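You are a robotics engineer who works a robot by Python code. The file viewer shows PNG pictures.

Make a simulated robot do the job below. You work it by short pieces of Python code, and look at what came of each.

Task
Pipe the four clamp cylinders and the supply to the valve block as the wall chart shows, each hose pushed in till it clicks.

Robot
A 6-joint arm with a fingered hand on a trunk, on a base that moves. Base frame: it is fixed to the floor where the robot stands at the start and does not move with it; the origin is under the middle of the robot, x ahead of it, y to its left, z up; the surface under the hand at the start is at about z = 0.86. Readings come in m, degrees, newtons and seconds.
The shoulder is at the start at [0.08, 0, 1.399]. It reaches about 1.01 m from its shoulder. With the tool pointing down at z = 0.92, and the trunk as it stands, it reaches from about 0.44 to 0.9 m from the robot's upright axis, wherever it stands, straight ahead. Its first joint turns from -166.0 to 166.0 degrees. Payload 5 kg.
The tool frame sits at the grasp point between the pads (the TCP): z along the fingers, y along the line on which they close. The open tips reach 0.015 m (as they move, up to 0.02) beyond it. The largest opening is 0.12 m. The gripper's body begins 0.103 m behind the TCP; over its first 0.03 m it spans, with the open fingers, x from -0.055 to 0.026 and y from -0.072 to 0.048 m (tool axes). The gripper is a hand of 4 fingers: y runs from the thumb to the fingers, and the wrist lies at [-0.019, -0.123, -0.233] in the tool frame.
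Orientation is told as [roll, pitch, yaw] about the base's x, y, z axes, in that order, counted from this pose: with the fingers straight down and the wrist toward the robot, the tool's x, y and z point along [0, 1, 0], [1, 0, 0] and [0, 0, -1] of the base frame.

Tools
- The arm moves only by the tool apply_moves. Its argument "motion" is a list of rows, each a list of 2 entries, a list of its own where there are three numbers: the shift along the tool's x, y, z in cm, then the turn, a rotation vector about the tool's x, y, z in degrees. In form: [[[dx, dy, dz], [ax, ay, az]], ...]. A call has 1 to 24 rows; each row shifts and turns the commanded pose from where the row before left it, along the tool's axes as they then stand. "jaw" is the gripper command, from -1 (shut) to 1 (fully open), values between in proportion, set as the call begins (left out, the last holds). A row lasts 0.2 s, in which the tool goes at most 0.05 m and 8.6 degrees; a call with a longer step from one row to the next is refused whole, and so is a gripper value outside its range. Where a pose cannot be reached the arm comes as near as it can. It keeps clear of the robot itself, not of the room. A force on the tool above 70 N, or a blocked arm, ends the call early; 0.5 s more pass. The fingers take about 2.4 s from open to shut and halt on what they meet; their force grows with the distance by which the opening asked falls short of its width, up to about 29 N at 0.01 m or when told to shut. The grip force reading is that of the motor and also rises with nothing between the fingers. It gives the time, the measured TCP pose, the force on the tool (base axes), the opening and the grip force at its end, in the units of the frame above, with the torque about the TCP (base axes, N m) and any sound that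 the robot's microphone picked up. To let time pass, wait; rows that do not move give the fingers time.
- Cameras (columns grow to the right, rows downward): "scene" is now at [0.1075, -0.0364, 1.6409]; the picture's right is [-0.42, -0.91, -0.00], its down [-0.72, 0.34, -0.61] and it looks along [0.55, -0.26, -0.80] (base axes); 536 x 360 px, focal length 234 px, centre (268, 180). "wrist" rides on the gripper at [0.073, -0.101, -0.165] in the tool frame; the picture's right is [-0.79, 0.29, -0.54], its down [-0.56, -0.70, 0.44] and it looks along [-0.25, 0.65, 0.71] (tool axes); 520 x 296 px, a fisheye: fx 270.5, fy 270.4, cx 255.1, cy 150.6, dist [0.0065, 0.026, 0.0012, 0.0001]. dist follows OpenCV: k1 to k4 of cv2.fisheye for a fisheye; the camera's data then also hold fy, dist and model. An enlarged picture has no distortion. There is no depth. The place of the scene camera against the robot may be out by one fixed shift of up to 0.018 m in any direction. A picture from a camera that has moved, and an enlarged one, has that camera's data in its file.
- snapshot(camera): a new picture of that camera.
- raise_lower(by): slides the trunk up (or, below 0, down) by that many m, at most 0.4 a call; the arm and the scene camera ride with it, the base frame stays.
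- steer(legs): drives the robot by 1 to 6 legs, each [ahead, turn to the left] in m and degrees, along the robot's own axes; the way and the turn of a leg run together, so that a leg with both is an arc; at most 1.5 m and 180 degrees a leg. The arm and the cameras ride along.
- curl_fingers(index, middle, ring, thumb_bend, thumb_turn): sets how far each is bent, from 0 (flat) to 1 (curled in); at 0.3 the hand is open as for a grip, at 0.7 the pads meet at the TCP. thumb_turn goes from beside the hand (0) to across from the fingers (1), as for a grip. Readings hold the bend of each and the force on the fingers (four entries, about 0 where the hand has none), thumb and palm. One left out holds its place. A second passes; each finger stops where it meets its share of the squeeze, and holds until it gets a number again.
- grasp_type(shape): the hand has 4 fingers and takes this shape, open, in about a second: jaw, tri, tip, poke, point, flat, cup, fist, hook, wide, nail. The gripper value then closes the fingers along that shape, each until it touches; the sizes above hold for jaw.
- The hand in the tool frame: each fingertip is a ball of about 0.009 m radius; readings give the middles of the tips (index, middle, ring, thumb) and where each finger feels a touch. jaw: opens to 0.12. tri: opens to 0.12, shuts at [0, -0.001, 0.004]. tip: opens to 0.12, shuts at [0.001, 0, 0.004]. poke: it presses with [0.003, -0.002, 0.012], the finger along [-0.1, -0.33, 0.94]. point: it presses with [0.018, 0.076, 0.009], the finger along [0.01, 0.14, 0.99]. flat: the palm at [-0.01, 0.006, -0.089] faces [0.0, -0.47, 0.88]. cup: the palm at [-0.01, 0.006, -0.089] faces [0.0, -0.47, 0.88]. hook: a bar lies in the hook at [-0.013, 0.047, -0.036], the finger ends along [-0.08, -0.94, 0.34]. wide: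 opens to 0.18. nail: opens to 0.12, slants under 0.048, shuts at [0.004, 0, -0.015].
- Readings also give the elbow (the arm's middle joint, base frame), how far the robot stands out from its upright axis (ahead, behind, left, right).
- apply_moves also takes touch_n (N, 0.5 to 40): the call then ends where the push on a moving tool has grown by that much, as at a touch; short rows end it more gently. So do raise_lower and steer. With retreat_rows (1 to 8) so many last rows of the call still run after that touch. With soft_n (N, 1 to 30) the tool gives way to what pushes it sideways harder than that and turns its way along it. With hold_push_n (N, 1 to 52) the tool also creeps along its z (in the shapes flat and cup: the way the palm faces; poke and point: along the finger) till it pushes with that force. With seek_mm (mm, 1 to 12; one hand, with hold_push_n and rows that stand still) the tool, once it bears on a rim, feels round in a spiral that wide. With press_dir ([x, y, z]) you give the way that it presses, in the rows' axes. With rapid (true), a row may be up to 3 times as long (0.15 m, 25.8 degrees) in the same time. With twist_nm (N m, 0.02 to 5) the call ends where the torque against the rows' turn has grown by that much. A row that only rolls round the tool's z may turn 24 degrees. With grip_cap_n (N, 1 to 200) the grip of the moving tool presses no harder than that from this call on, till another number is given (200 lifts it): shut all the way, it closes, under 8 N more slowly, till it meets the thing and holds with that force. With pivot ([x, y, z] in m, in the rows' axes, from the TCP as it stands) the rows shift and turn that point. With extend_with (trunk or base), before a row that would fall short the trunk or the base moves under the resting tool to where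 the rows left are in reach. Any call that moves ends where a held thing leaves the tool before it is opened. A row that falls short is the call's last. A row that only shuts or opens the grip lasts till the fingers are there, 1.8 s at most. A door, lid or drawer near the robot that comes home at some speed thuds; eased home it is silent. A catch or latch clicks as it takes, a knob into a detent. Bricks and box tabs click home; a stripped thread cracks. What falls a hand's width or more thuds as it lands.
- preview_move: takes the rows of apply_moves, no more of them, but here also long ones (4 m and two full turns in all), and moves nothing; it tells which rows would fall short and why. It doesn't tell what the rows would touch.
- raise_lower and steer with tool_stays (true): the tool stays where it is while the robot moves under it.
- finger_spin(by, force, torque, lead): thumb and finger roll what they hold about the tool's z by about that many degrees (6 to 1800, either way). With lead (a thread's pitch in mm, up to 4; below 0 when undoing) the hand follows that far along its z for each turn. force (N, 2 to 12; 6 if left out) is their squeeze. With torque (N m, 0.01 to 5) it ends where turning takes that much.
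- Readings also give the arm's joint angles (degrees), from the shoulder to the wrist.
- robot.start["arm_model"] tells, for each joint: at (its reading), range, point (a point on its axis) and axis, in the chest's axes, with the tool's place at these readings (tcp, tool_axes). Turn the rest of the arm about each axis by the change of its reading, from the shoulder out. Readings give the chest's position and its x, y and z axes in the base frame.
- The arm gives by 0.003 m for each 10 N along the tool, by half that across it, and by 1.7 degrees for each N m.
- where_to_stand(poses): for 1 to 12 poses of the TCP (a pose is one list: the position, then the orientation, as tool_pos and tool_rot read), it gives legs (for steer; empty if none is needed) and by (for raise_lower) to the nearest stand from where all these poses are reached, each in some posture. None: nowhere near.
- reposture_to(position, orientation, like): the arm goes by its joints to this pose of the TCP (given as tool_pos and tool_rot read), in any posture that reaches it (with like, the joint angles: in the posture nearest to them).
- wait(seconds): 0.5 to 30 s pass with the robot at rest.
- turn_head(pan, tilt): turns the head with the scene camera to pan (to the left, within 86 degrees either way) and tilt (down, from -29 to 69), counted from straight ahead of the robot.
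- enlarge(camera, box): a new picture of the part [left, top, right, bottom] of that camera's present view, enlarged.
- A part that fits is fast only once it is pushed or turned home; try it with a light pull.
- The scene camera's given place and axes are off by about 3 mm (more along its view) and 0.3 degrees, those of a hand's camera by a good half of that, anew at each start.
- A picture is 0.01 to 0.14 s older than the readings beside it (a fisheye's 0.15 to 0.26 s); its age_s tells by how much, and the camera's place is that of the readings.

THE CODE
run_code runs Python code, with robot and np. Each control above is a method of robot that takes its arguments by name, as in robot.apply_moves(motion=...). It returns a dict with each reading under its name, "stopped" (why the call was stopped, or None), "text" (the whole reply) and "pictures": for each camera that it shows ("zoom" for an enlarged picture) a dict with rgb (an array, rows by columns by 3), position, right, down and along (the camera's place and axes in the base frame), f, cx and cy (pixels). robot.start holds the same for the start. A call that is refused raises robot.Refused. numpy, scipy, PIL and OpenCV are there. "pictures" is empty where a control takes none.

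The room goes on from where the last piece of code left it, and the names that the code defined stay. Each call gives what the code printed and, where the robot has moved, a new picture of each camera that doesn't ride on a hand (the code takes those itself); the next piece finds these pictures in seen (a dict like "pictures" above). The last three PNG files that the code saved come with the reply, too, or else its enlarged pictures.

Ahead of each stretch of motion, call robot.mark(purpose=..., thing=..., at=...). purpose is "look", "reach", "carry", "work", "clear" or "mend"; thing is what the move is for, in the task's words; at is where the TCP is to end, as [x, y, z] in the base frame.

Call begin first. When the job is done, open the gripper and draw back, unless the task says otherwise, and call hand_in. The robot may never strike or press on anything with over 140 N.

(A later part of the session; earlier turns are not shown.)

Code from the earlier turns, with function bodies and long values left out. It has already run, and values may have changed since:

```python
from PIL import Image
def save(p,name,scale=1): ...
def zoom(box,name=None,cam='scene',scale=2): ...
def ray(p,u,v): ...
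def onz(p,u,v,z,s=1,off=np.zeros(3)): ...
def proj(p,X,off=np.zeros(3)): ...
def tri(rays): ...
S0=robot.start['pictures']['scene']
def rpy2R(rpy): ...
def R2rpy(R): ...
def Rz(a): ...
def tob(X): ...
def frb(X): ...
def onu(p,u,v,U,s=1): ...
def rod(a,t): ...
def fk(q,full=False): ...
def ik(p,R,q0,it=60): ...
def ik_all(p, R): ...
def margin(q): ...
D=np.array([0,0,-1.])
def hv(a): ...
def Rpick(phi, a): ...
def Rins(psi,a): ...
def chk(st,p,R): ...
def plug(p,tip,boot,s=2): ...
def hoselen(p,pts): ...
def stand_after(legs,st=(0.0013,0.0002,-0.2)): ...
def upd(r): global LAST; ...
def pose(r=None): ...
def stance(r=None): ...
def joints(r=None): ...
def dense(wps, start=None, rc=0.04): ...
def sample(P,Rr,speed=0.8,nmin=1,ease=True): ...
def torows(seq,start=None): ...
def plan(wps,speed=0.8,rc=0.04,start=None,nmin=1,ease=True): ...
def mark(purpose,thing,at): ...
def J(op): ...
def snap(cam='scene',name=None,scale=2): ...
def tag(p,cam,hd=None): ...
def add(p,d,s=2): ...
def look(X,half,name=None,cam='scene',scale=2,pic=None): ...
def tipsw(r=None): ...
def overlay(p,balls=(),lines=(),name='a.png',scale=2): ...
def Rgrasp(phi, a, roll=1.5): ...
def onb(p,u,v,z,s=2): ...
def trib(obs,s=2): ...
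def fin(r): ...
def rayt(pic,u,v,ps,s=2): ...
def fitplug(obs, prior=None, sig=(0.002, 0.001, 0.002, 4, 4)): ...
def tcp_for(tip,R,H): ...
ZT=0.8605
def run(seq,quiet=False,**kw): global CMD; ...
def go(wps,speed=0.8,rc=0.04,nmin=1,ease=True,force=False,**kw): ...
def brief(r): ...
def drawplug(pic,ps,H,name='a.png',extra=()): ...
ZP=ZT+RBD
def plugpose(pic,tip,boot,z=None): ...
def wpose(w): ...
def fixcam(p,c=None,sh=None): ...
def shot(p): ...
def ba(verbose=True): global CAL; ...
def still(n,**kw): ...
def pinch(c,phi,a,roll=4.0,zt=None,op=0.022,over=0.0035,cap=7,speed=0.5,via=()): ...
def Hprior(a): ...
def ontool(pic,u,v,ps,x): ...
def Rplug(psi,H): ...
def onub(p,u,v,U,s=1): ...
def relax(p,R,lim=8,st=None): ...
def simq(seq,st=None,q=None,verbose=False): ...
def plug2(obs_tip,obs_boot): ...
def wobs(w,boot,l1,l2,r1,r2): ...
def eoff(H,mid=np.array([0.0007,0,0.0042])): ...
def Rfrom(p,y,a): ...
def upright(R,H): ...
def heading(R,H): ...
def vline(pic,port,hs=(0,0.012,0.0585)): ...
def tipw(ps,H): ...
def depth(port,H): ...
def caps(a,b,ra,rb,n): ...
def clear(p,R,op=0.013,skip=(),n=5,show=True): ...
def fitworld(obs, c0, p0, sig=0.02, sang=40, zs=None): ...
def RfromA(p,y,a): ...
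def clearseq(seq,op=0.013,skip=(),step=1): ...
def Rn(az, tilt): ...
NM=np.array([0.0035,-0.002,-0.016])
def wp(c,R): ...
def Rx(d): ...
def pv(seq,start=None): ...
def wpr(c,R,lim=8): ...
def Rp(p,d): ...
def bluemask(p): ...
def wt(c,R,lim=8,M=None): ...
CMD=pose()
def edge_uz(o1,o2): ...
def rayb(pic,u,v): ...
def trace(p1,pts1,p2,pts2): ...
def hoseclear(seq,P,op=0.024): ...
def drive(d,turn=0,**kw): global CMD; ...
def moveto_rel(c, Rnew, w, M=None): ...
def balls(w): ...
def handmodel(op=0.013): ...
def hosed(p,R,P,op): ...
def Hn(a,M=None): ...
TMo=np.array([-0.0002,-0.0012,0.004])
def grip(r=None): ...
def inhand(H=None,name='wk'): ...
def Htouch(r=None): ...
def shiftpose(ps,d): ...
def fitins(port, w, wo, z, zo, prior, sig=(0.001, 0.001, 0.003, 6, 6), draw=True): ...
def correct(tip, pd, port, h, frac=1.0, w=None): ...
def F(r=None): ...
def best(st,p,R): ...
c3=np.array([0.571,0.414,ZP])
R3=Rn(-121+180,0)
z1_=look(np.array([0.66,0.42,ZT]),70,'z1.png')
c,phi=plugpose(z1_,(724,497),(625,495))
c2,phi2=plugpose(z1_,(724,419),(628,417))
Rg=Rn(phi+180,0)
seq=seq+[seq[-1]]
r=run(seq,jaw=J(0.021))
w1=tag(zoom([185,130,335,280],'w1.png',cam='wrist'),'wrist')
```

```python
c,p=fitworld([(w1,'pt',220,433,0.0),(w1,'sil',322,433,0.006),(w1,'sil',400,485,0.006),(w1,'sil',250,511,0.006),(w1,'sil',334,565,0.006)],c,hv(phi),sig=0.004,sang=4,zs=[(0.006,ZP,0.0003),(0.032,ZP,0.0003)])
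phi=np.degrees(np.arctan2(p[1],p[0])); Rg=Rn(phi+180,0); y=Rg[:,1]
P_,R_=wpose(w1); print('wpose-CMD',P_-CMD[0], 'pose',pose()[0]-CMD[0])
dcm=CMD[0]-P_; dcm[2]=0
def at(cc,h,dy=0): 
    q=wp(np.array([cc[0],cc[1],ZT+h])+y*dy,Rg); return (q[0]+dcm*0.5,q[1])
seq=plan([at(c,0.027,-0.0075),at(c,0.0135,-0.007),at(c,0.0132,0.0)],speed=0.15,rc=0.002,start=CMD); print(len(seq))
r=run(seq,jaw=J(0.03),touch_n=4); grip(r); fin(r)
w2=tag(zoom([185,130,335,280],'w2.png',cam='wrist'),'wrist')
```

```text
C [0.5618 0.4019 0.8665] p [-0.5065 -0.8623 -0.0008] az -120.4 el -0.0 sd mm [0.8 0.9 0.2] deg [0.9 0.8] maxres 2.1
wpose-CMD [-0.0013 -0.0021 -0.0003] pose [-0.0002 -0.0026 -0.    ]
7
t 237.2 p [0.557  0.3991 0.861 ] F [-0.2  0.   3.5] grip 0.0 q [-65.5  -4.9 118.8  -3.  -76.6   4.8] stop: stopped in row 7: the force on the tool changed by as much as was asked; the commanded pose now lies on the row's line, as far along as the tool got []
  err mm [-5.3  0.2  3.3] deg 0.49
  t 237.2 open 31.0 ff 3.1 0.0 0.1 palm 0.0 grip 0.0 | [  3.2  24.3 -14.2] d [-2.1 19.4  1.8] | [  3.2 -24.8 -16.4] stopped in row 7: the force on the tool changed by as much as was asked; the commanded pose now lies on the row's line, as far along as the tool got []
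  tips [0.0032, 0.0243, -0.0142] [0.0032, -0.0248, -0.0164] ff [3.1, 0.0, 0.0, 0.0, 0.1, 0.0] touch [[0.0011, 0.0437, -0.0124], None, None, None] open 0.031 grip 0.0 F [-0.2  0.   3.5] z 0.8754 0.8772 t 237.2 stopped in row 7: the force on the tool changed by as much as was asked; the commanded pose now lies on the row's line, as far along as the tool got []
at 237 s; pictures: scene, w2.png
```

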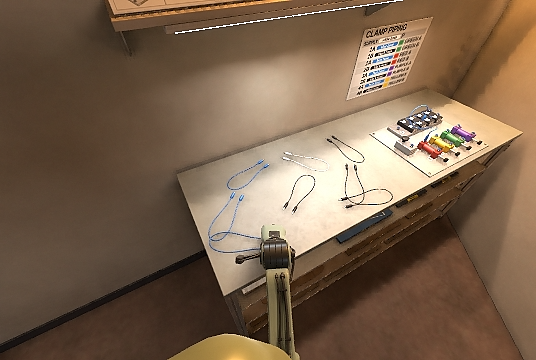

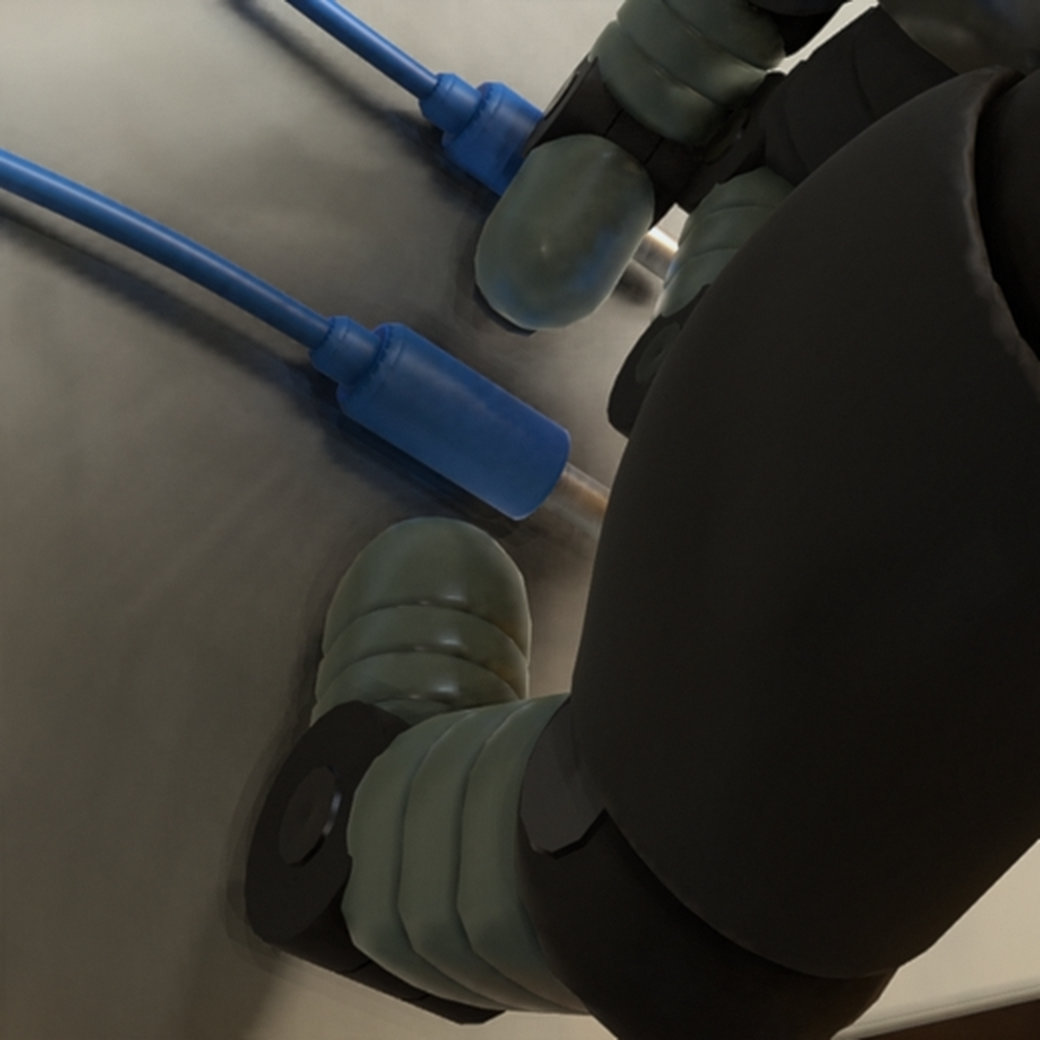

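```python
p0=CMD[0].copy()
seq=[(p0+y*dy+[0,0,dz],CMD[1]) for dy,dz in ((-0.002,-0.0003),(-0.005,-0.0015),(-0.0085,-0.003))]
r=run(seq,jaw=J(0.021),quiet=True); fin(r)
seq=[(CMD[0]+[0,0,-0.0015*k],CMD[1]) for k in (1,2,3,4)]
r=run(seq,touch_n=3,quiet=True); fin(r)
w2=tag(zoom([185,130,335,280],'w2.png',cam='wrist'),'wrist')
```

```text
tips [0.0054, 0.0135, -0.0174] [0.0036, -0.0137, -0.0185] ff [0.1, 0.0, 0.0, 0.0, 0.0, 0.0] touch None open 0.0173 grip 0.1 F [ 0.4 -0.3  1.2] z 0.8727 0.8737 t 238.3 None []
  tips [0.0037, 0.0199, -0.0146] [0.0028, -0.0208, -0.0155] ff [0.9, 0.1, 0.0, 0.0, 0.0, 0.0] touch [[0.0088, 0.0141, -0.0058], None, None, None] open 0.0219 grip 0.0 F [0.1 0.2 0.8] z 0.8681 0.8688 t 239.5 stopped in row 3: the force on the tool changed by as much as was asked; the commanded pose now lies on the row's line, as far along as the tool got []
at 239 s; pictures: scene, w2.png
```

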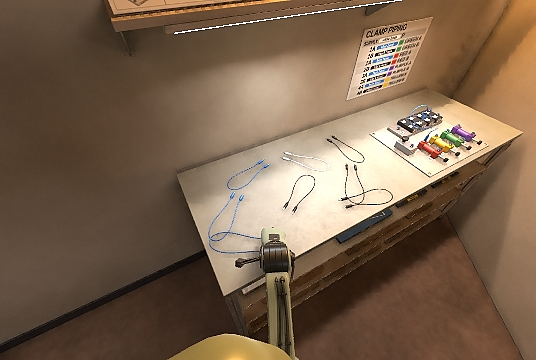

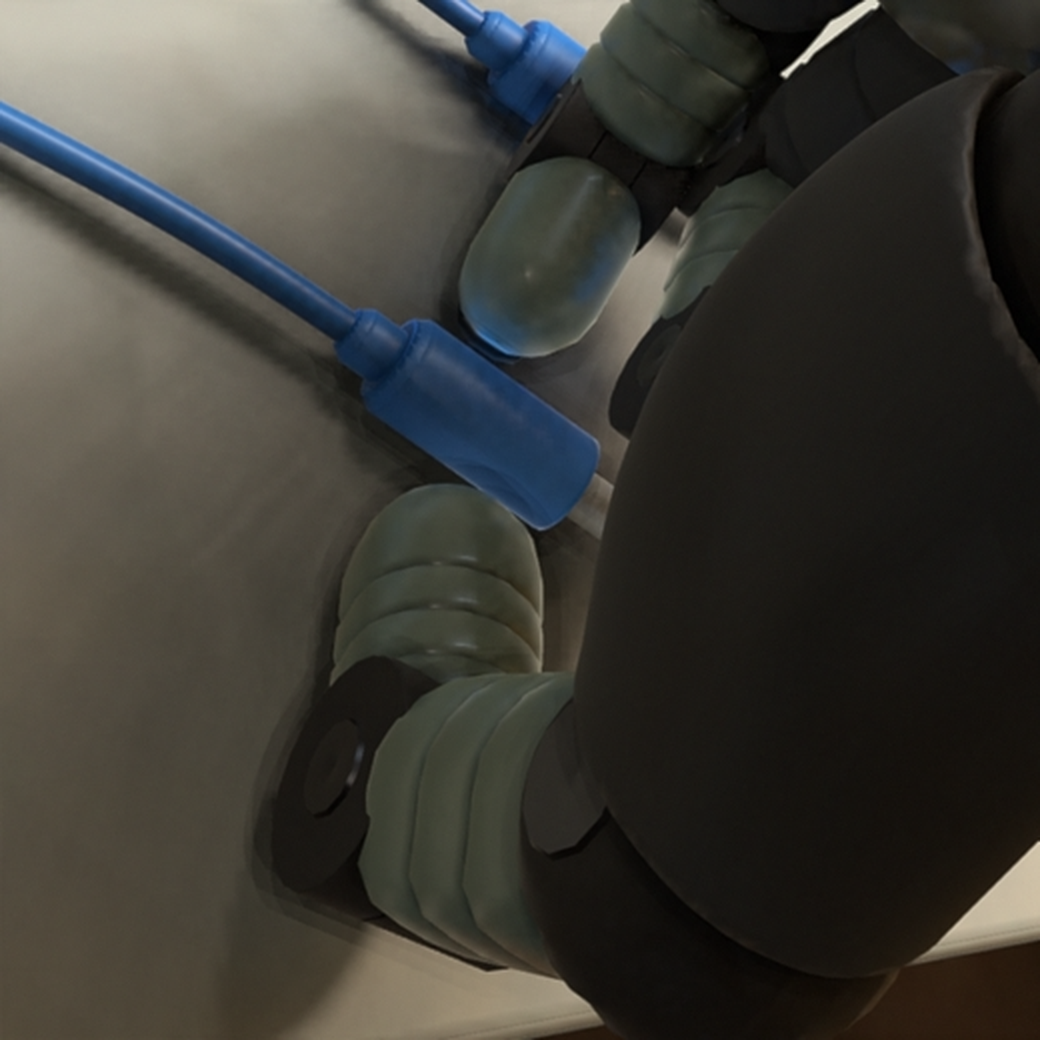

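```python
r=still(3,jaw=-1,grip_cap_n=6,hold_push_n=3); CMD=pose(); fin(r)
SHAPE='tri'
for az in (200,215,230):
  for dr in (20,40,60):
    for ov in (0.03,0.045):
        p=hv(az)*np.cos(np.radians(dr))+D*np.sin(np.radians(dr)); R=Rfrom(p,hv(az+90),62); cc=np.array([0.49-ov,0.33,ZP-0.004-0.0005*dr])
        d=clear(cc-R@TMo,R,0.028,show=False); print(az,dr,ov,'%.0f %s'%(d[0]*1000,d[1]),best(stance(),cc-R@TMo,R))
SHAPE='nail'
w2=inhand(name='w2')
```

```text
tips [0.0054, 0.0109, -0.0141] [0.0032, -0.0145, -0.0164] ff [7.1, 0.0, 0.0, 0.0, 4.8, 0.0] touch [[0.0068, 0.006, -0.0101], None, None, [0.0028, -0.0075, -0.0156]] open 0.0063 grip 6.4 F [ 0.9 -0.1  3.1] z 0.8675 0.8696 t 241.4 None []
200 20 0.03 -10 index (10, array([ -78.,    6.,   97.,  -55., -105.,   28.]))
200 20 0.045 1 index (10, array([ -78.,    4.,  100.,  -56., -105.,   27.]))
200 40 0.03 -7 index (19, array([-72.,  -1., 111., -41., -96.,  34.]))
200 40 0.045 6 index (19, array([-71.,  -3., 113., -41., -96.,  33.]))
200 60 0.03 -1 index (28, array([-62.,  -9., 119., -25., -82.,  38.]))
200 60 0.045 14 index (26, array([-61., -11., 121., -24., -81.,  37.]))
215 20 0.03 -11 index (20, array([-79.,  -0., 105., -54., -95.,  19.]))
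215 20 0.045 0 index (20, array([-79.,  -2., 107., -54., -95.,  19.]))
215 40 0.03 -11 index (28, array([-70.,  -6., 116., -36., -87.,  21.]))
215 40 0.045 3 index (29, array([-69.,  -8., 118., -36., -86.,  21.]))
215 60 0.03 -6 index (26, array([-56., -11., 121., -14., -75.,  19.]))
215 60 0.045 9 index (24, array([-55., -13., 123., -13., -75.,  18.]))
230 20 0.03 -11 index (32, array([-79.,  -7., 112., -49., -83.,   9.]))
230 20 0.045 -1 index (32, array([-78.,  -9., 114., -49., -83.,   9.]))
230 40 0.03 -12 index (27, array([-66., -10., 120., -27., -77.,   6.]))
230 40 0.045 2 index (25, array([-65., -12., 122., -27., -76.,   5.]))
230 60 0.03 -9 index (26, array([-50., -12., 121.,  -1., -73.,  -1.]))
230 60 0.045 5 index (24, array([-48., -13., 123.,  -0., -72.,  -3.]))
at 241 s; pictures: scene, w2.png
```

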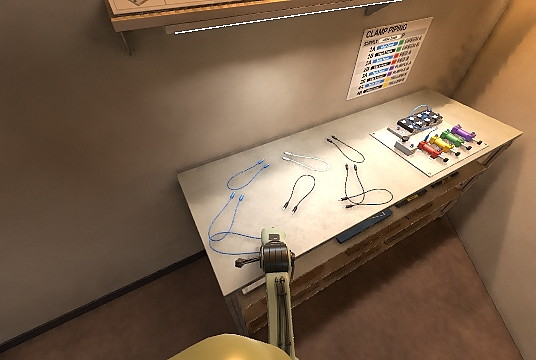

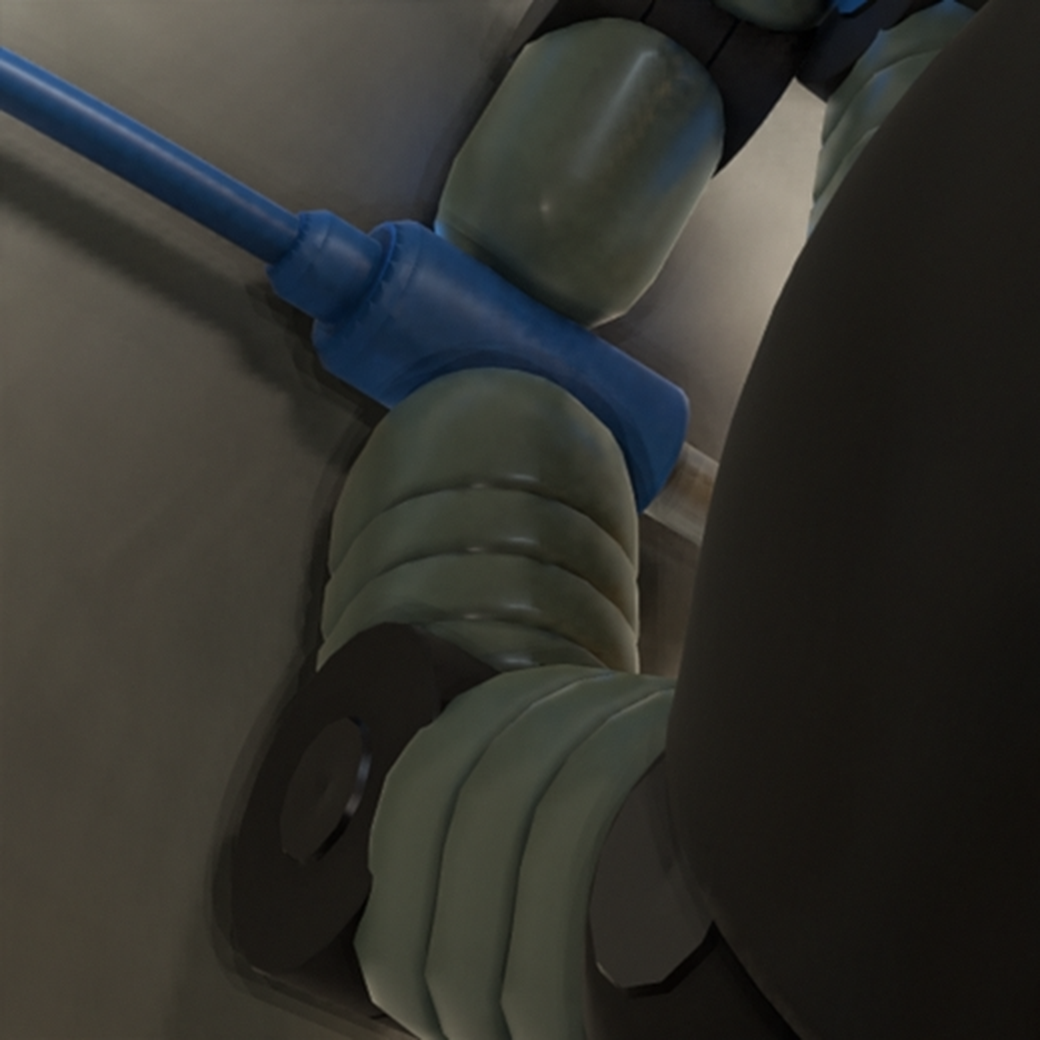

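```python
c0=CMD[0]+CMD[1]@NM
tgt=np.array([0.425,0.335,ZP+0.001]); Re=Rn(28,-12)
mark('carry','blue hose plug to the bench edge',wp(tgt,Re)[0])
seq=[(CMD[0]+[0,0,0.005],CMD[1]),(CMD[0]+[0,0,0.011],CMD[1])]
seq+=plan([wp(c0+[-0.02,-0.022,0.016],Rn(56,0)),wp(tgt+[0.035,0.018,0.012],Rn(34,-4)),wp(tgt,Re)],speed=0.5,rc=0.02,start=seq[-1]); print(simq(seq)); clearseq(seq[2:],0.012)
r=run(seq,grip_cap_n=9); grip(r)
w3=tag(snap('wrist','w3.png'),'wrist'); z3=look(np.array([0.55,0.4,ZT]),70,'z3.png')
```

```text
{'n': 13, 'margin': 19.5, 'err': 0.0, 'step': 4.4, 'elbowz': 1.091, 'wristz': 1.101, 'wall': 0.677, 'q': array([-44.1, -18.2, 127.4,  -0. , -70.5,  19.5])}
  min clearance 11 mm ttip-table at row 0 of 11
t 244.5 p [0.4269 0.3322 0.8491] F [-0.4  0.4 -0.4] grip 8.9 q [-44.7 -18.1 127.2  -0.6 -70.7  19.9] stop: None []
  err mm [ 1.1 -1.  -2. ] deg 0.38
  t 244.5 open 4.7 ff 7.2 0.0 7.7 palm 0.0 grip 8.9 | [  5.9  10.1 -13.6] d [ 0.8 -6.3  0.6] | [  3.4 -14.2 -16.7] d [0.3 7.6 1.4]  []
at 244 s; pictures: scene, w3.png, z3.png
```

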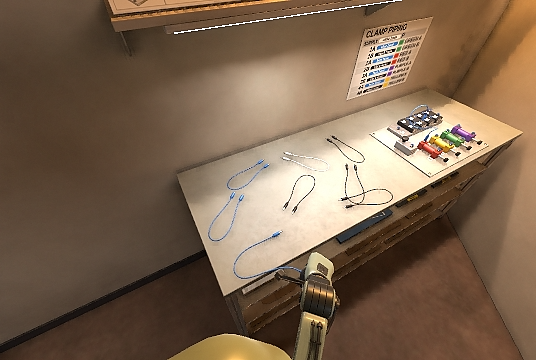

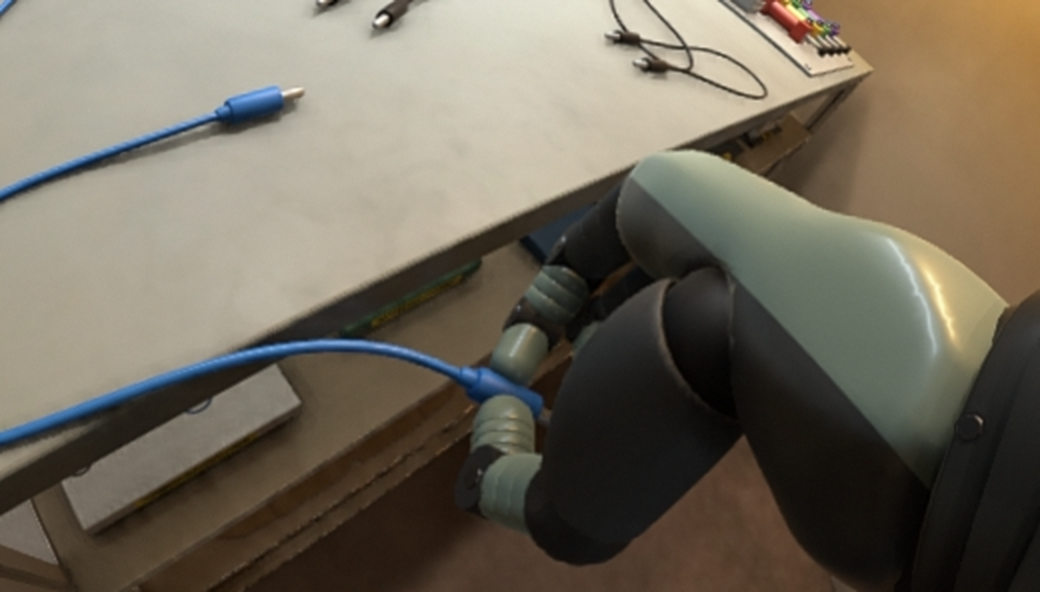

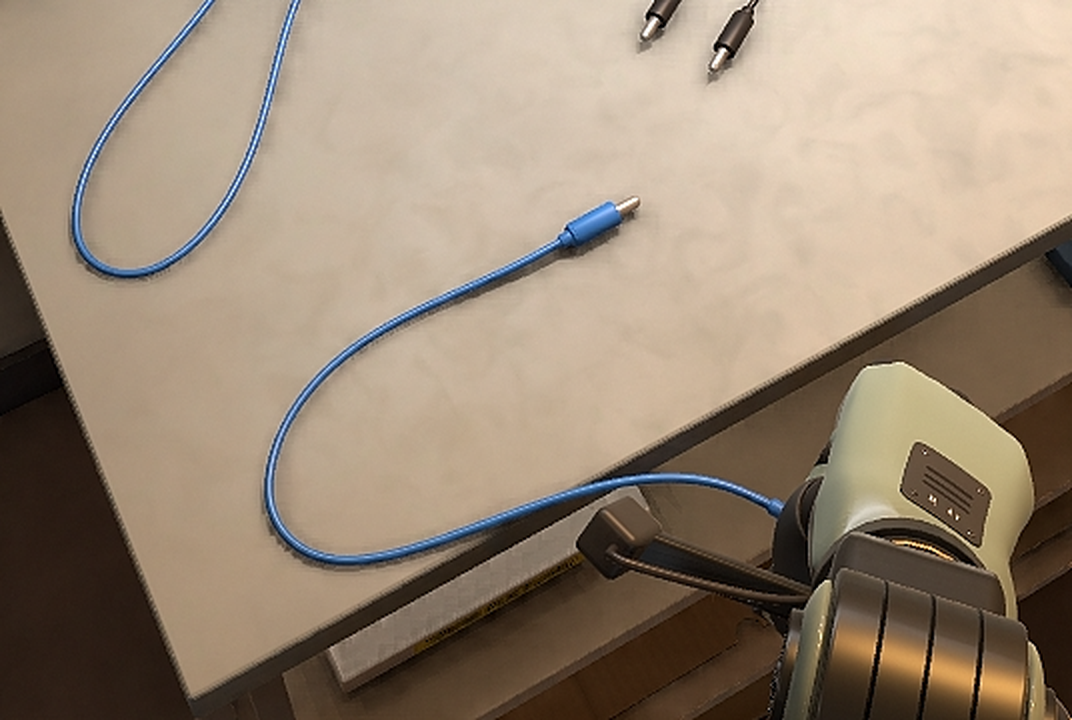

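```python
hp=[(775,505),(730,484),(680,477),(620,483),(560,499),(480,527),(420,549),(350,562),(295,546),(271,510),(274,450),(310,390),(370,340),(460,292),(560,242),(638,202)]
for uv in hp: print(uv,np.round(onb(z3,*uv,ZT+0.003)[:2],3),end='; ')
print('edge',onb(z3,195,700,ZT),onb(z3,600,478,ZT),onb(z3,1060,220,ZT))
SHAPE='tri'
def bestgrasp(cc,p,st=None,aa=(55,62,70),rr=range(-120,121,15),op=0.028,mm=5):
    st=st or stance(); az=np.degrees(np.arctan2(p[1],p[0])); out=[]
    for a in aa:
        for ro in rr:
            R=Rp(p,ro)@Rfrom(p,hv(az+90),a); b=best(st,cc-R@TMo,R)
            if b is None or b[0]<mm: continue
            d=clear(cc-R@TMo,R,op,show=False); out.append((round(d[0]*1000,1),a,ro,str(d[1]),b[0]))
    return sorted(out,reverse=True)
for az in (210,230,250):
  for dr in (10,30,50):
    for ov in (0.015,0.025,0.035):
        p=hv(az)*np.cos(np.radians(dr))+D*np.sin(np.radians(dr)); cc=np.array([0.49-ov,0.30,ZP-0.003-0.035*np.sin(np.radians(dr))])
        print(az,dr,ov,bestgrasp(cc,p)[:2])
SHAPE='nail'
```

```text
(775, 505) [0.44  0.342]; (730, 484) [0.458 0.354]; (680, 477) [0.471 0.372]; (620, 483) [0.482 0.397]; (560, 499) [0.488 0.424]; (480, 527) [0.495 0.461]; (420, 549) [0.499 0.488]; (350, 562) [0.508 0.517]; (295, 546) [0.526 0.535]; (271, 510) [0.546 0.538]; (274, 450) [0.57  0.526]; (310, 390) [0.588 0.5  ]; (370, 340) [0.597 0.465]; (460, 292) [0.599 0.417]; (560, 242) [0.599 0.361]; (638, 202) [0.6   0.316]; edge [0.4896 0.5967 0.8605] [0.4891 0.4029 0.8605] [0.4909 0.1362 0.8605]
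210 10 0.015 [(np.float64(-7.7), 55, 30, 'itip', 22), (np.float64(-8.8), 62, 15, 'itip', 19)]
210 10 0.025 [(np.float64(-0.4), 55, 15, 'itip', 22), (np.float64(-2.7), 62, 15, 'index', 19)]
210 10 0.035 [(np.float64(0.9), 55, 15, 'index', 22), (np.float64(-1.8), 62, 15, 'index', 19)]
210 30 0.015 [(np.float64(-7.5), 62, 30, 'itip', 22), (np.float64(-7.9), 55, 45, 'thumb', 22)]
210 30 0.025 [(np.float64(0.7), 55, 30, 'index', 28), (np.float64(0.1), 55, 45, 'thumb', 23)]
210 30 0.035 [(np.float64(8.5), 55, 45, 'thumb', 23), (np.float64(7.1), 55, 30, 'index', 28)]
210 50 0.015 [(np.float64(-2.0), 55, 45, 'thumb', 29), (np.float64(-6.4), 55, 30, 'index', 36)]
210 50 0.025 [(np.float64(8.0), 55, 45, 'thumb', 30), (np.float64(2.9), 62, 45, 'thumb', 24)]
210 50 0.035 [(np.float64(18.0), 55, 45, 'thumb', 30), (np.float64(12.0), 62, 45, 'thumb', 24)]
230 10 0.015 [(np.float64(-7.7), 55, 30, 'itip', 42), (np.float64(-8.8), 62, 15, 'itip', 37)]
230 10 0.025 [(np.float64(-5.0), 62, 15, 'itip', 37), (np.float64(-5.5), 55, 15, 'itip', 39)]
230 10 0.035 [(np.float64(0.2), 55, 15, 'index', 38), (np.float64(-2.5), 62, 15, 'index', 37)]
230 30 0.015 [(np.float64(-6.2), 55, 60, 'itip', 36), (np.float64(-8.8), 70, 45, 'itip', 30)]
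230 30 0.025 [(np.float64(-0.2), 62, 45, 'itip', 38), (np.float64(-0.2), 55, 60, 'cam', 36)]
230 30 0.035 [(np.float64(9.6), 55, 45, 'itip', 41), (np.float64(8.9), 62, 45, 'index', 38)]
230 50 0.015 [(np.float64(-1.9), 55, 75, 'thumb', 30), (np.float64(-3.0), 55, 60, 'itip', 42)]
230 50 0.025 [(np.float64(8.1), 55, 75, 'thumb', 30), (np.float64(7.0), 55, 60, 'itip', 42)]
230 50 0.035 [(np.float64(18.1), 55, 75, 'thumb', 30), (np.float64(17.0), 55, 60, 'itip', 41)]
250 10 0.015 [(np.float64(7.9), 55, 75, 'itip', 41), (np.float64(7.5), 62, 75, 'itip', 34)]
250 10 0.025 [(np.float64(14.0), 55, 90, 'ttip', 25), (np.float64(13.9), 62, 90, 'ttip', 20)]
250 10 0.035 [(np.float64(22.7), 55, 90, 'cam', 26), (np.float64(22.1), 62, 90, 'cam', 20)]
250 30 0.015 [(np.float64(-8.0), 55, 60, 'itip', 45), (np.float64(-8.8), 70, 45, 'itip', 44)]
250 30 0.025 [(np.float64(-0.4), 55, 60, 'itip', 44), (np.float64(-0.6), 62, 60, 'itip', 47)]
250 30 0.035 [(np.float64(9.6), 55, 60, 'itip', 43), (np.float64(9.4), 62, 60, 'itip', 46)]
250 50 0.015 [(np.float64(-0.0), 55, 90, 'ttip', 41), (np.float64(-0.1), 62, 90, 'ttip', 35)]
250 50 0.025 [(np.float64(10.0), 55, 90, 'ttip', 41), (np.float64(9.8), 62, 90, 'ttip', 35)]
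250 50 0.035 [(np.float64(19.9), 55, 90, 'ttip', 42), (np.float64(19.8), 62, 90, 'ttip', 35)]
at 244 s; pictures: none, as the robot has not moved
```

```python
def Rb(az,tilt=0): return Rn(az+180,-tilt)   # B-type: pin azimuth az, pin down by tilt
W=[wp([0.47,0.32,ZP+0.06],Rb(222,0)),wpr([0.58,0.20,ZP+0.21],Rb(250,-15)),wpr([0.68,-0.02,ZP+0.20],Rb(262,-20))]
seq=plan(W,speed=0.6,rc=0.06,start=CMD); print(simq(seq))
mark('mend','blue hose, lay it square to the edge',[0.425,0.09,0.85])
r=run(seq); grip(r)
z3=look(np.array([0.62,0.2,ZT+0.05]),80,'z3.png'); w3=inhand(name='w3')
```

```text
{'n': 21, 'margin': 14.8, 'err': 0.0, 'step': 8.7, 'elbowz': 1.198, 'wristz': 1.288, 'wall': 0.542, 'q': array([-39.1,  54.6,  56.2,  13.3, -71.4, -50.1])}
t 249.1 p [ 0.6812 -0.0294  1.0512] F [ 0.2 -0.1  0.3] grip 8.8 q [-39.1  54.7  55.7  13.  -71.2 -49.7] stop: None []
  err mm [ 0.4 -0.4 -1.5] deg 0.54
  t 249.1 open 4.6 ff 7.6 0.1 7.7 palm 0.0 grip 8.8 | [  5.1  10.2 -15.1] d [ 0.  -6.2  3.4] | [  4.1 -15.5 -15.2] d [-0.3  8.3  0.9]  []
at 249 s; pictures: scene, z3.png, w3.png
```

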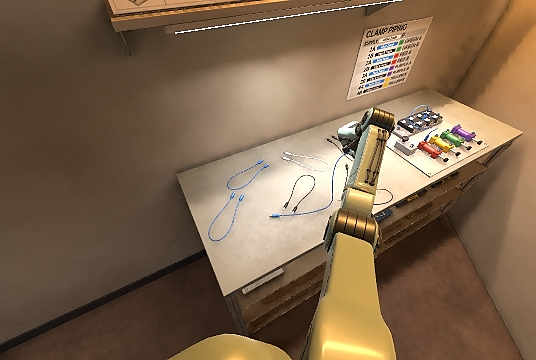

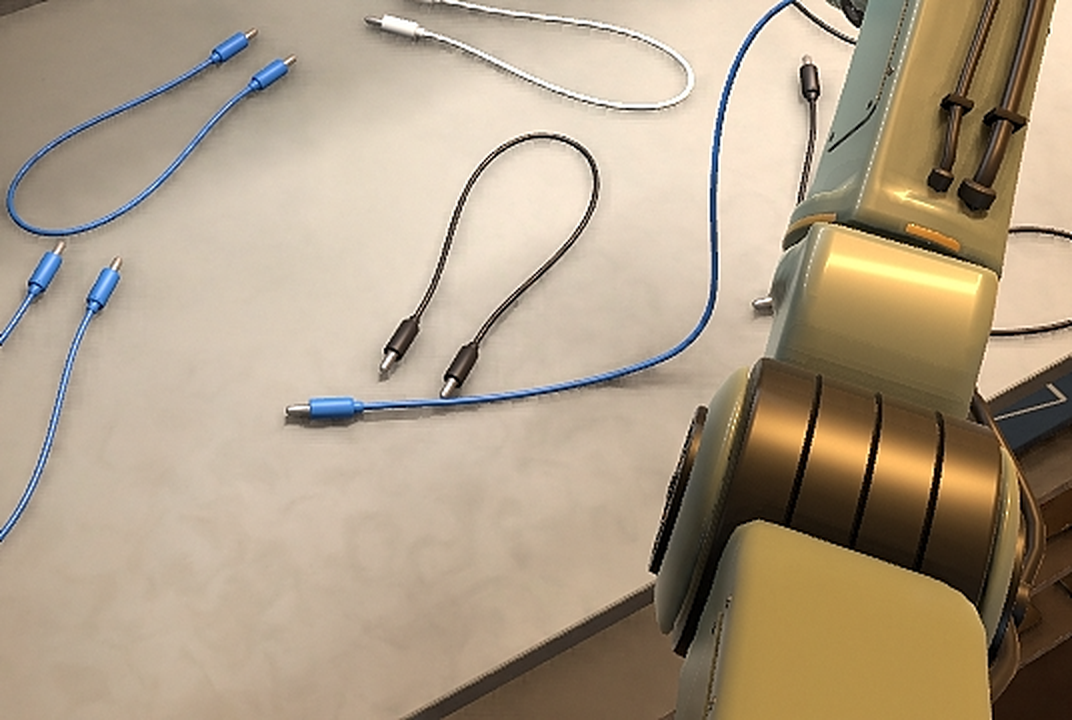

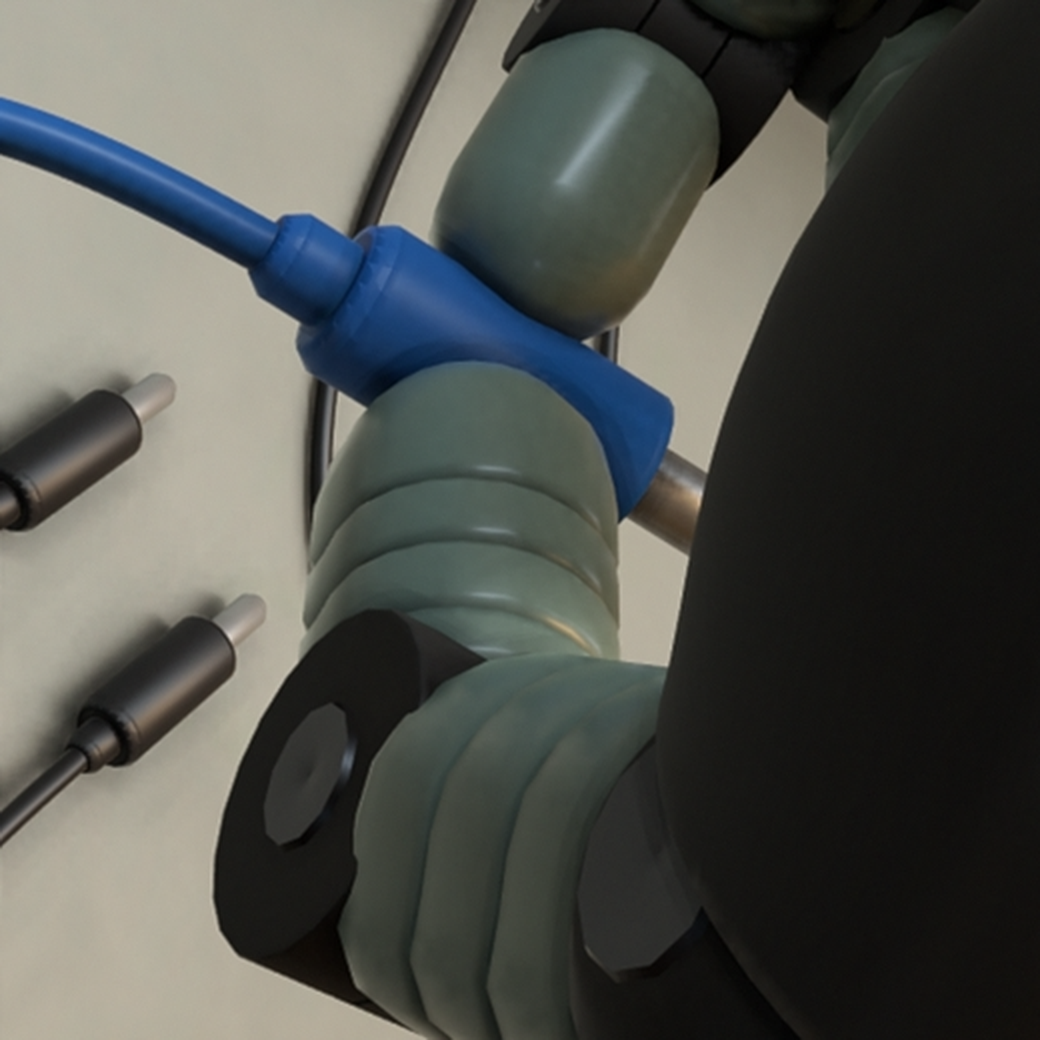

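```python
W=[wpr([0.63,0.01,ZP+0.13],Rb(235,-12)),wp([0.53,0.08,ZP+0.05],Rb(197,0)),wp([0.432,0.105,ZP+0.004],Rb(180,10))]
seq=plan(W,speed=0.65,rc=0.05,start=CMD); print(simq(seq))
r=run(seq); grip(r)
z3=look(np.array([0.55,0.17,ZT]),60,'z3.png'); w3=tag(snap('wrist','w3.png'),'wrist')
```

```text
{'n': 18, 'margin': 37.1, 'err': 0.0, 'step': 5.9, 'elbowz': 1.11, 'wristz': 1.274, 'wall': 0.544, 'q': array([-33.2,   8. , 101.9, -12.4, -73.7,  35.5])}
t 253.1 p [0.4301 0.1031 0.8538] F [-0.2 -0.2  0. ] grip 8.6 q [-33.4   7.8 102.1 -12.8 -73.9  35.5] stop: None []
  err mm [-1.2  0.1 -0.3] deg 0.41
  t 253.1 open 4.3 ff 7.5 0.0 7.4 palm 0.0 grip 8.6 | [  5.1  10.2 -15.1] d [-1.5 -6.6  3.1] | [  3.9 -14.8 -16.3] d [-0.4  8.2  2. ]  []
at 253 s; pictures: scene, z3.png, w3.png
```

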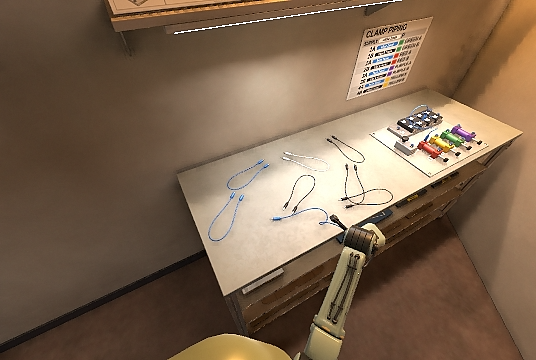

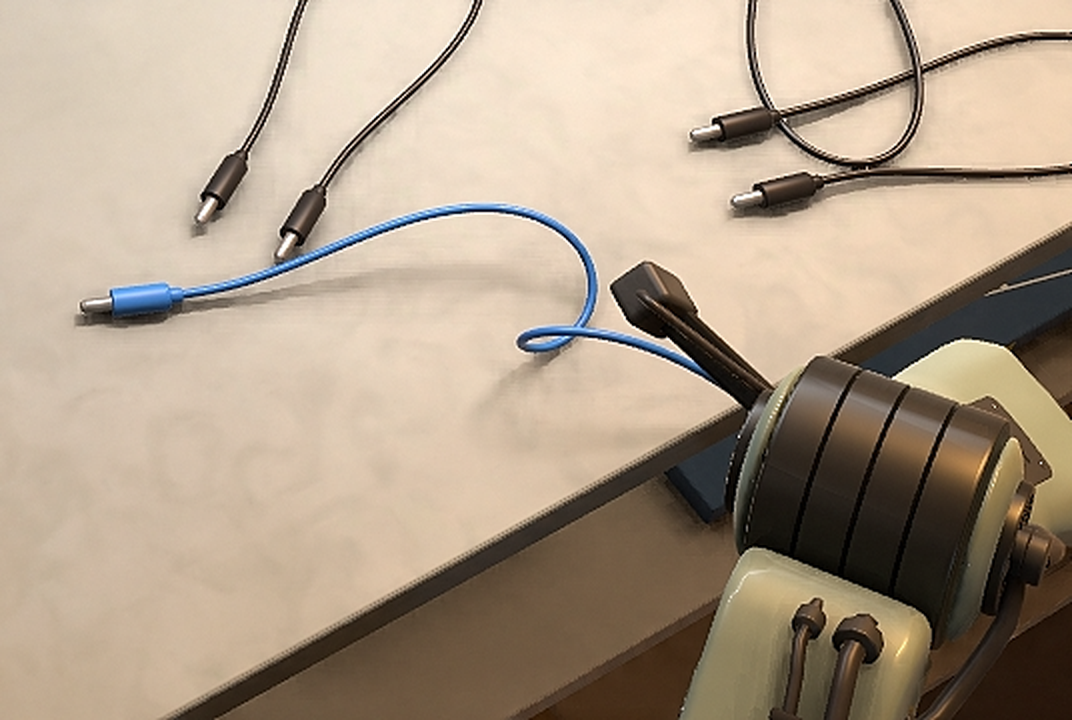

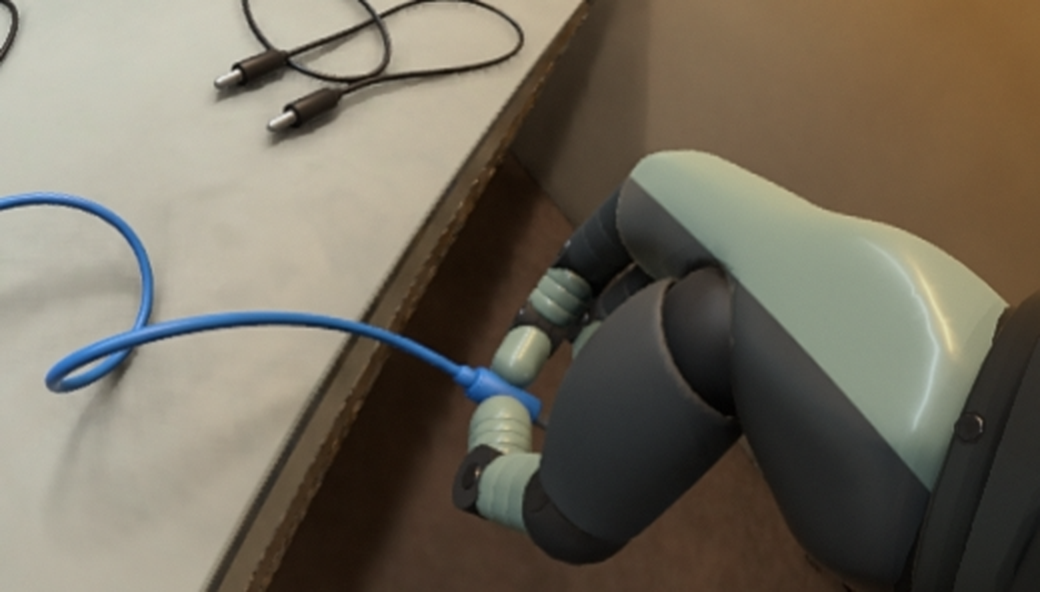

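```python
pw=[(455,372),(400,345),(340,324),(260,318),(180,326),(110,346),(66,368),(52,384),(75,385),(110,364),(140,322),(148,280),(135,240),(100,210),(50,199),(0,204)]
ps=[(715,380),(680,360),(630,341),(580,331),(540,332),(521,341),(535,349),(565,343),(585,320),(593,285),(582,248),(550,220),(500,208),(440,212),(380,229),(320,252),(260,277),(215,290),(183,294)]
Pa=trace(w3,pw[:7],z3,ps[:6]); Pb=trace(w3,pw[7:],z3,ps[5:])
print(plugpose(z3,(80,307),(183,294)))
```

```text
(455, 372) [0.4653 0.1692 0.9706] 3.5
(400, 345) [0.4736 0.1552 0.9475] 3.5
(340, 324) [0.493  0.1246 0.892 ] 0.8
(260, 318) [0.5149 0.1345 0.8889] 0.1
(180, 326) [0.5332 0.15   0.889 ] 0.0
(110, 346) [0.5601 0.1593 0.863 ] 0.3
(66, 368) [0.5423 0.1828 0.908 ] 1.9
(52, 384) [0.5131 0.1958 0.9596] 0.0
(75, 385) [0.5504 0.1805 0.8836] 0.1
(110, 364) [0.5291 0.178  0.917 ] 0.0
(140, 322) [0.5418 0.1572 0.8933] 0.1
(148, 280) [0.5546 0.1403 0.8826] 0.4
(135, 240) [ 0.7949 -0.0473  0.5339] 0.1
(100, 210) [0.6154 0.1101 0.8474] 0.0
(50, 199) [0.5434 0.1693 0.9527] 0.0
(0, 204) [0.6024 0.1556 0.9014] 0.1
plug [0.6581 0.307  0.8665] phi 69.6 len 0.0468
(array([0.6581, 0.307 , 0.8665]), np.float64(69.62669035930067))
at 253 s; pictures: none, as the robot has not moved
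```

```python
Re=Rb(183,28); tgt=np.array([0.436,0.10,ZP-0.016])
seq=plan([wp(tgt,Re)],speed=0.4,start=CMD); print(simq(seq)); clearseq(seq,0.03)
mark('clear','blue hose plug',wp(tgt,Re)[0])
r=run(seq,quiet=True); r=still(3,jaw=J(0.036)); grip(r)
z3=look(np.array([0.55,0.17,ZT]),60,'z3.png'); w3=tag(snap('wrist','w3.png'),'wrist')
```

```text
{'n': 8, 'margin': 42.1, 'err': 0.0, 'step': 3.7, 'elbowz': 9.0, 'wristz': 1.078, 'wall': 0.742, 'q': array([-24.7,   4.1,  98.4,   9. , -58.2,  29. ])}
  min clearance 43 mm index-table at row 7 of 8
  t 257.2 open 35.2 ff 0.1 0.0 0.0 palm 0.1 grip 0.1 | [  2.7  27.6 -14. ] | [  3.1 -28.3 -15.8]  [('heard', 'thud')]
at 258 s; pictures: scene, z3.png, w3.png
```

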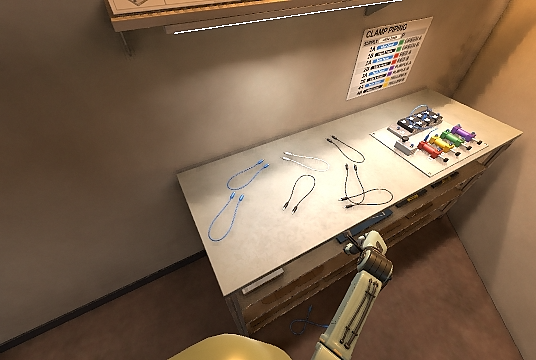

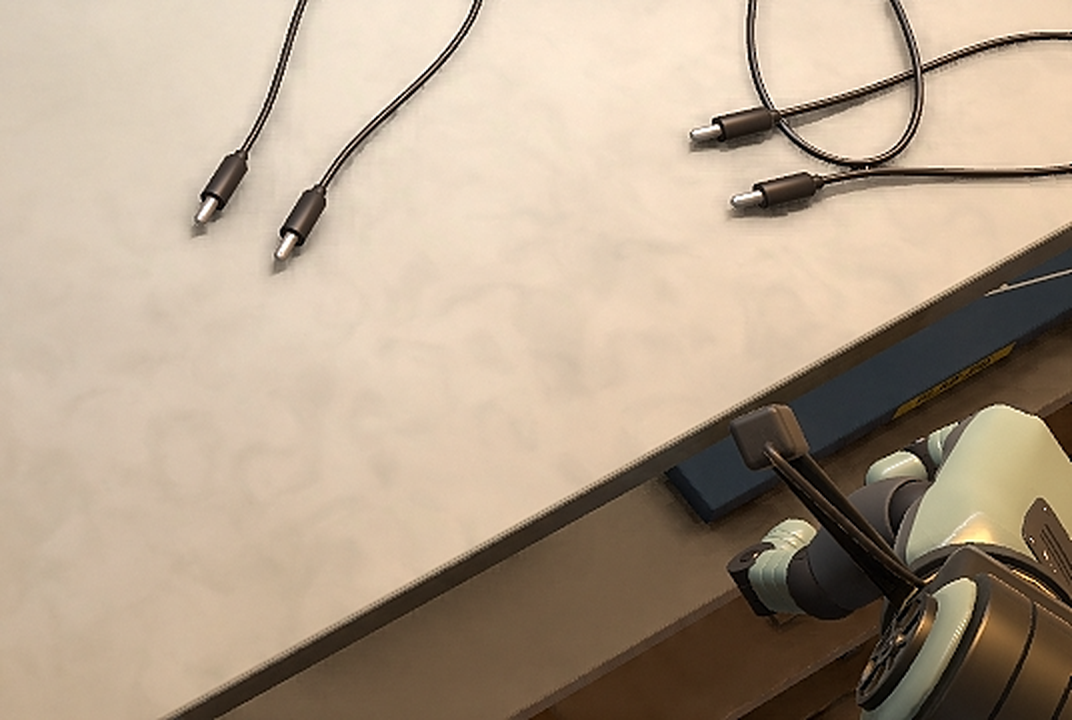

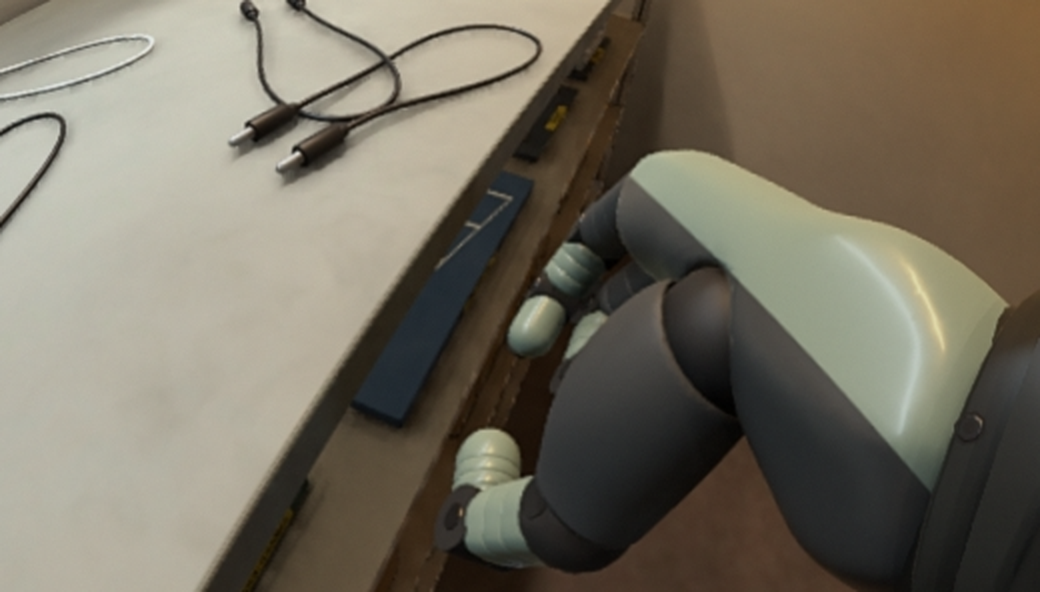

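```python
zf=tag(zoom([270,290,370,357],'zf.png'),'scene')
im=zf['rgb'].astype(float); im=np.clip((im/im.max())**0.7*255*1.3,0,255).astype(np.uint8); Image.fromarray(im).resize((1072,720),Image.LANCZOS).save('zf2.png')
```

```text
at 258 s; pictures: zf.png, zf2.png
```

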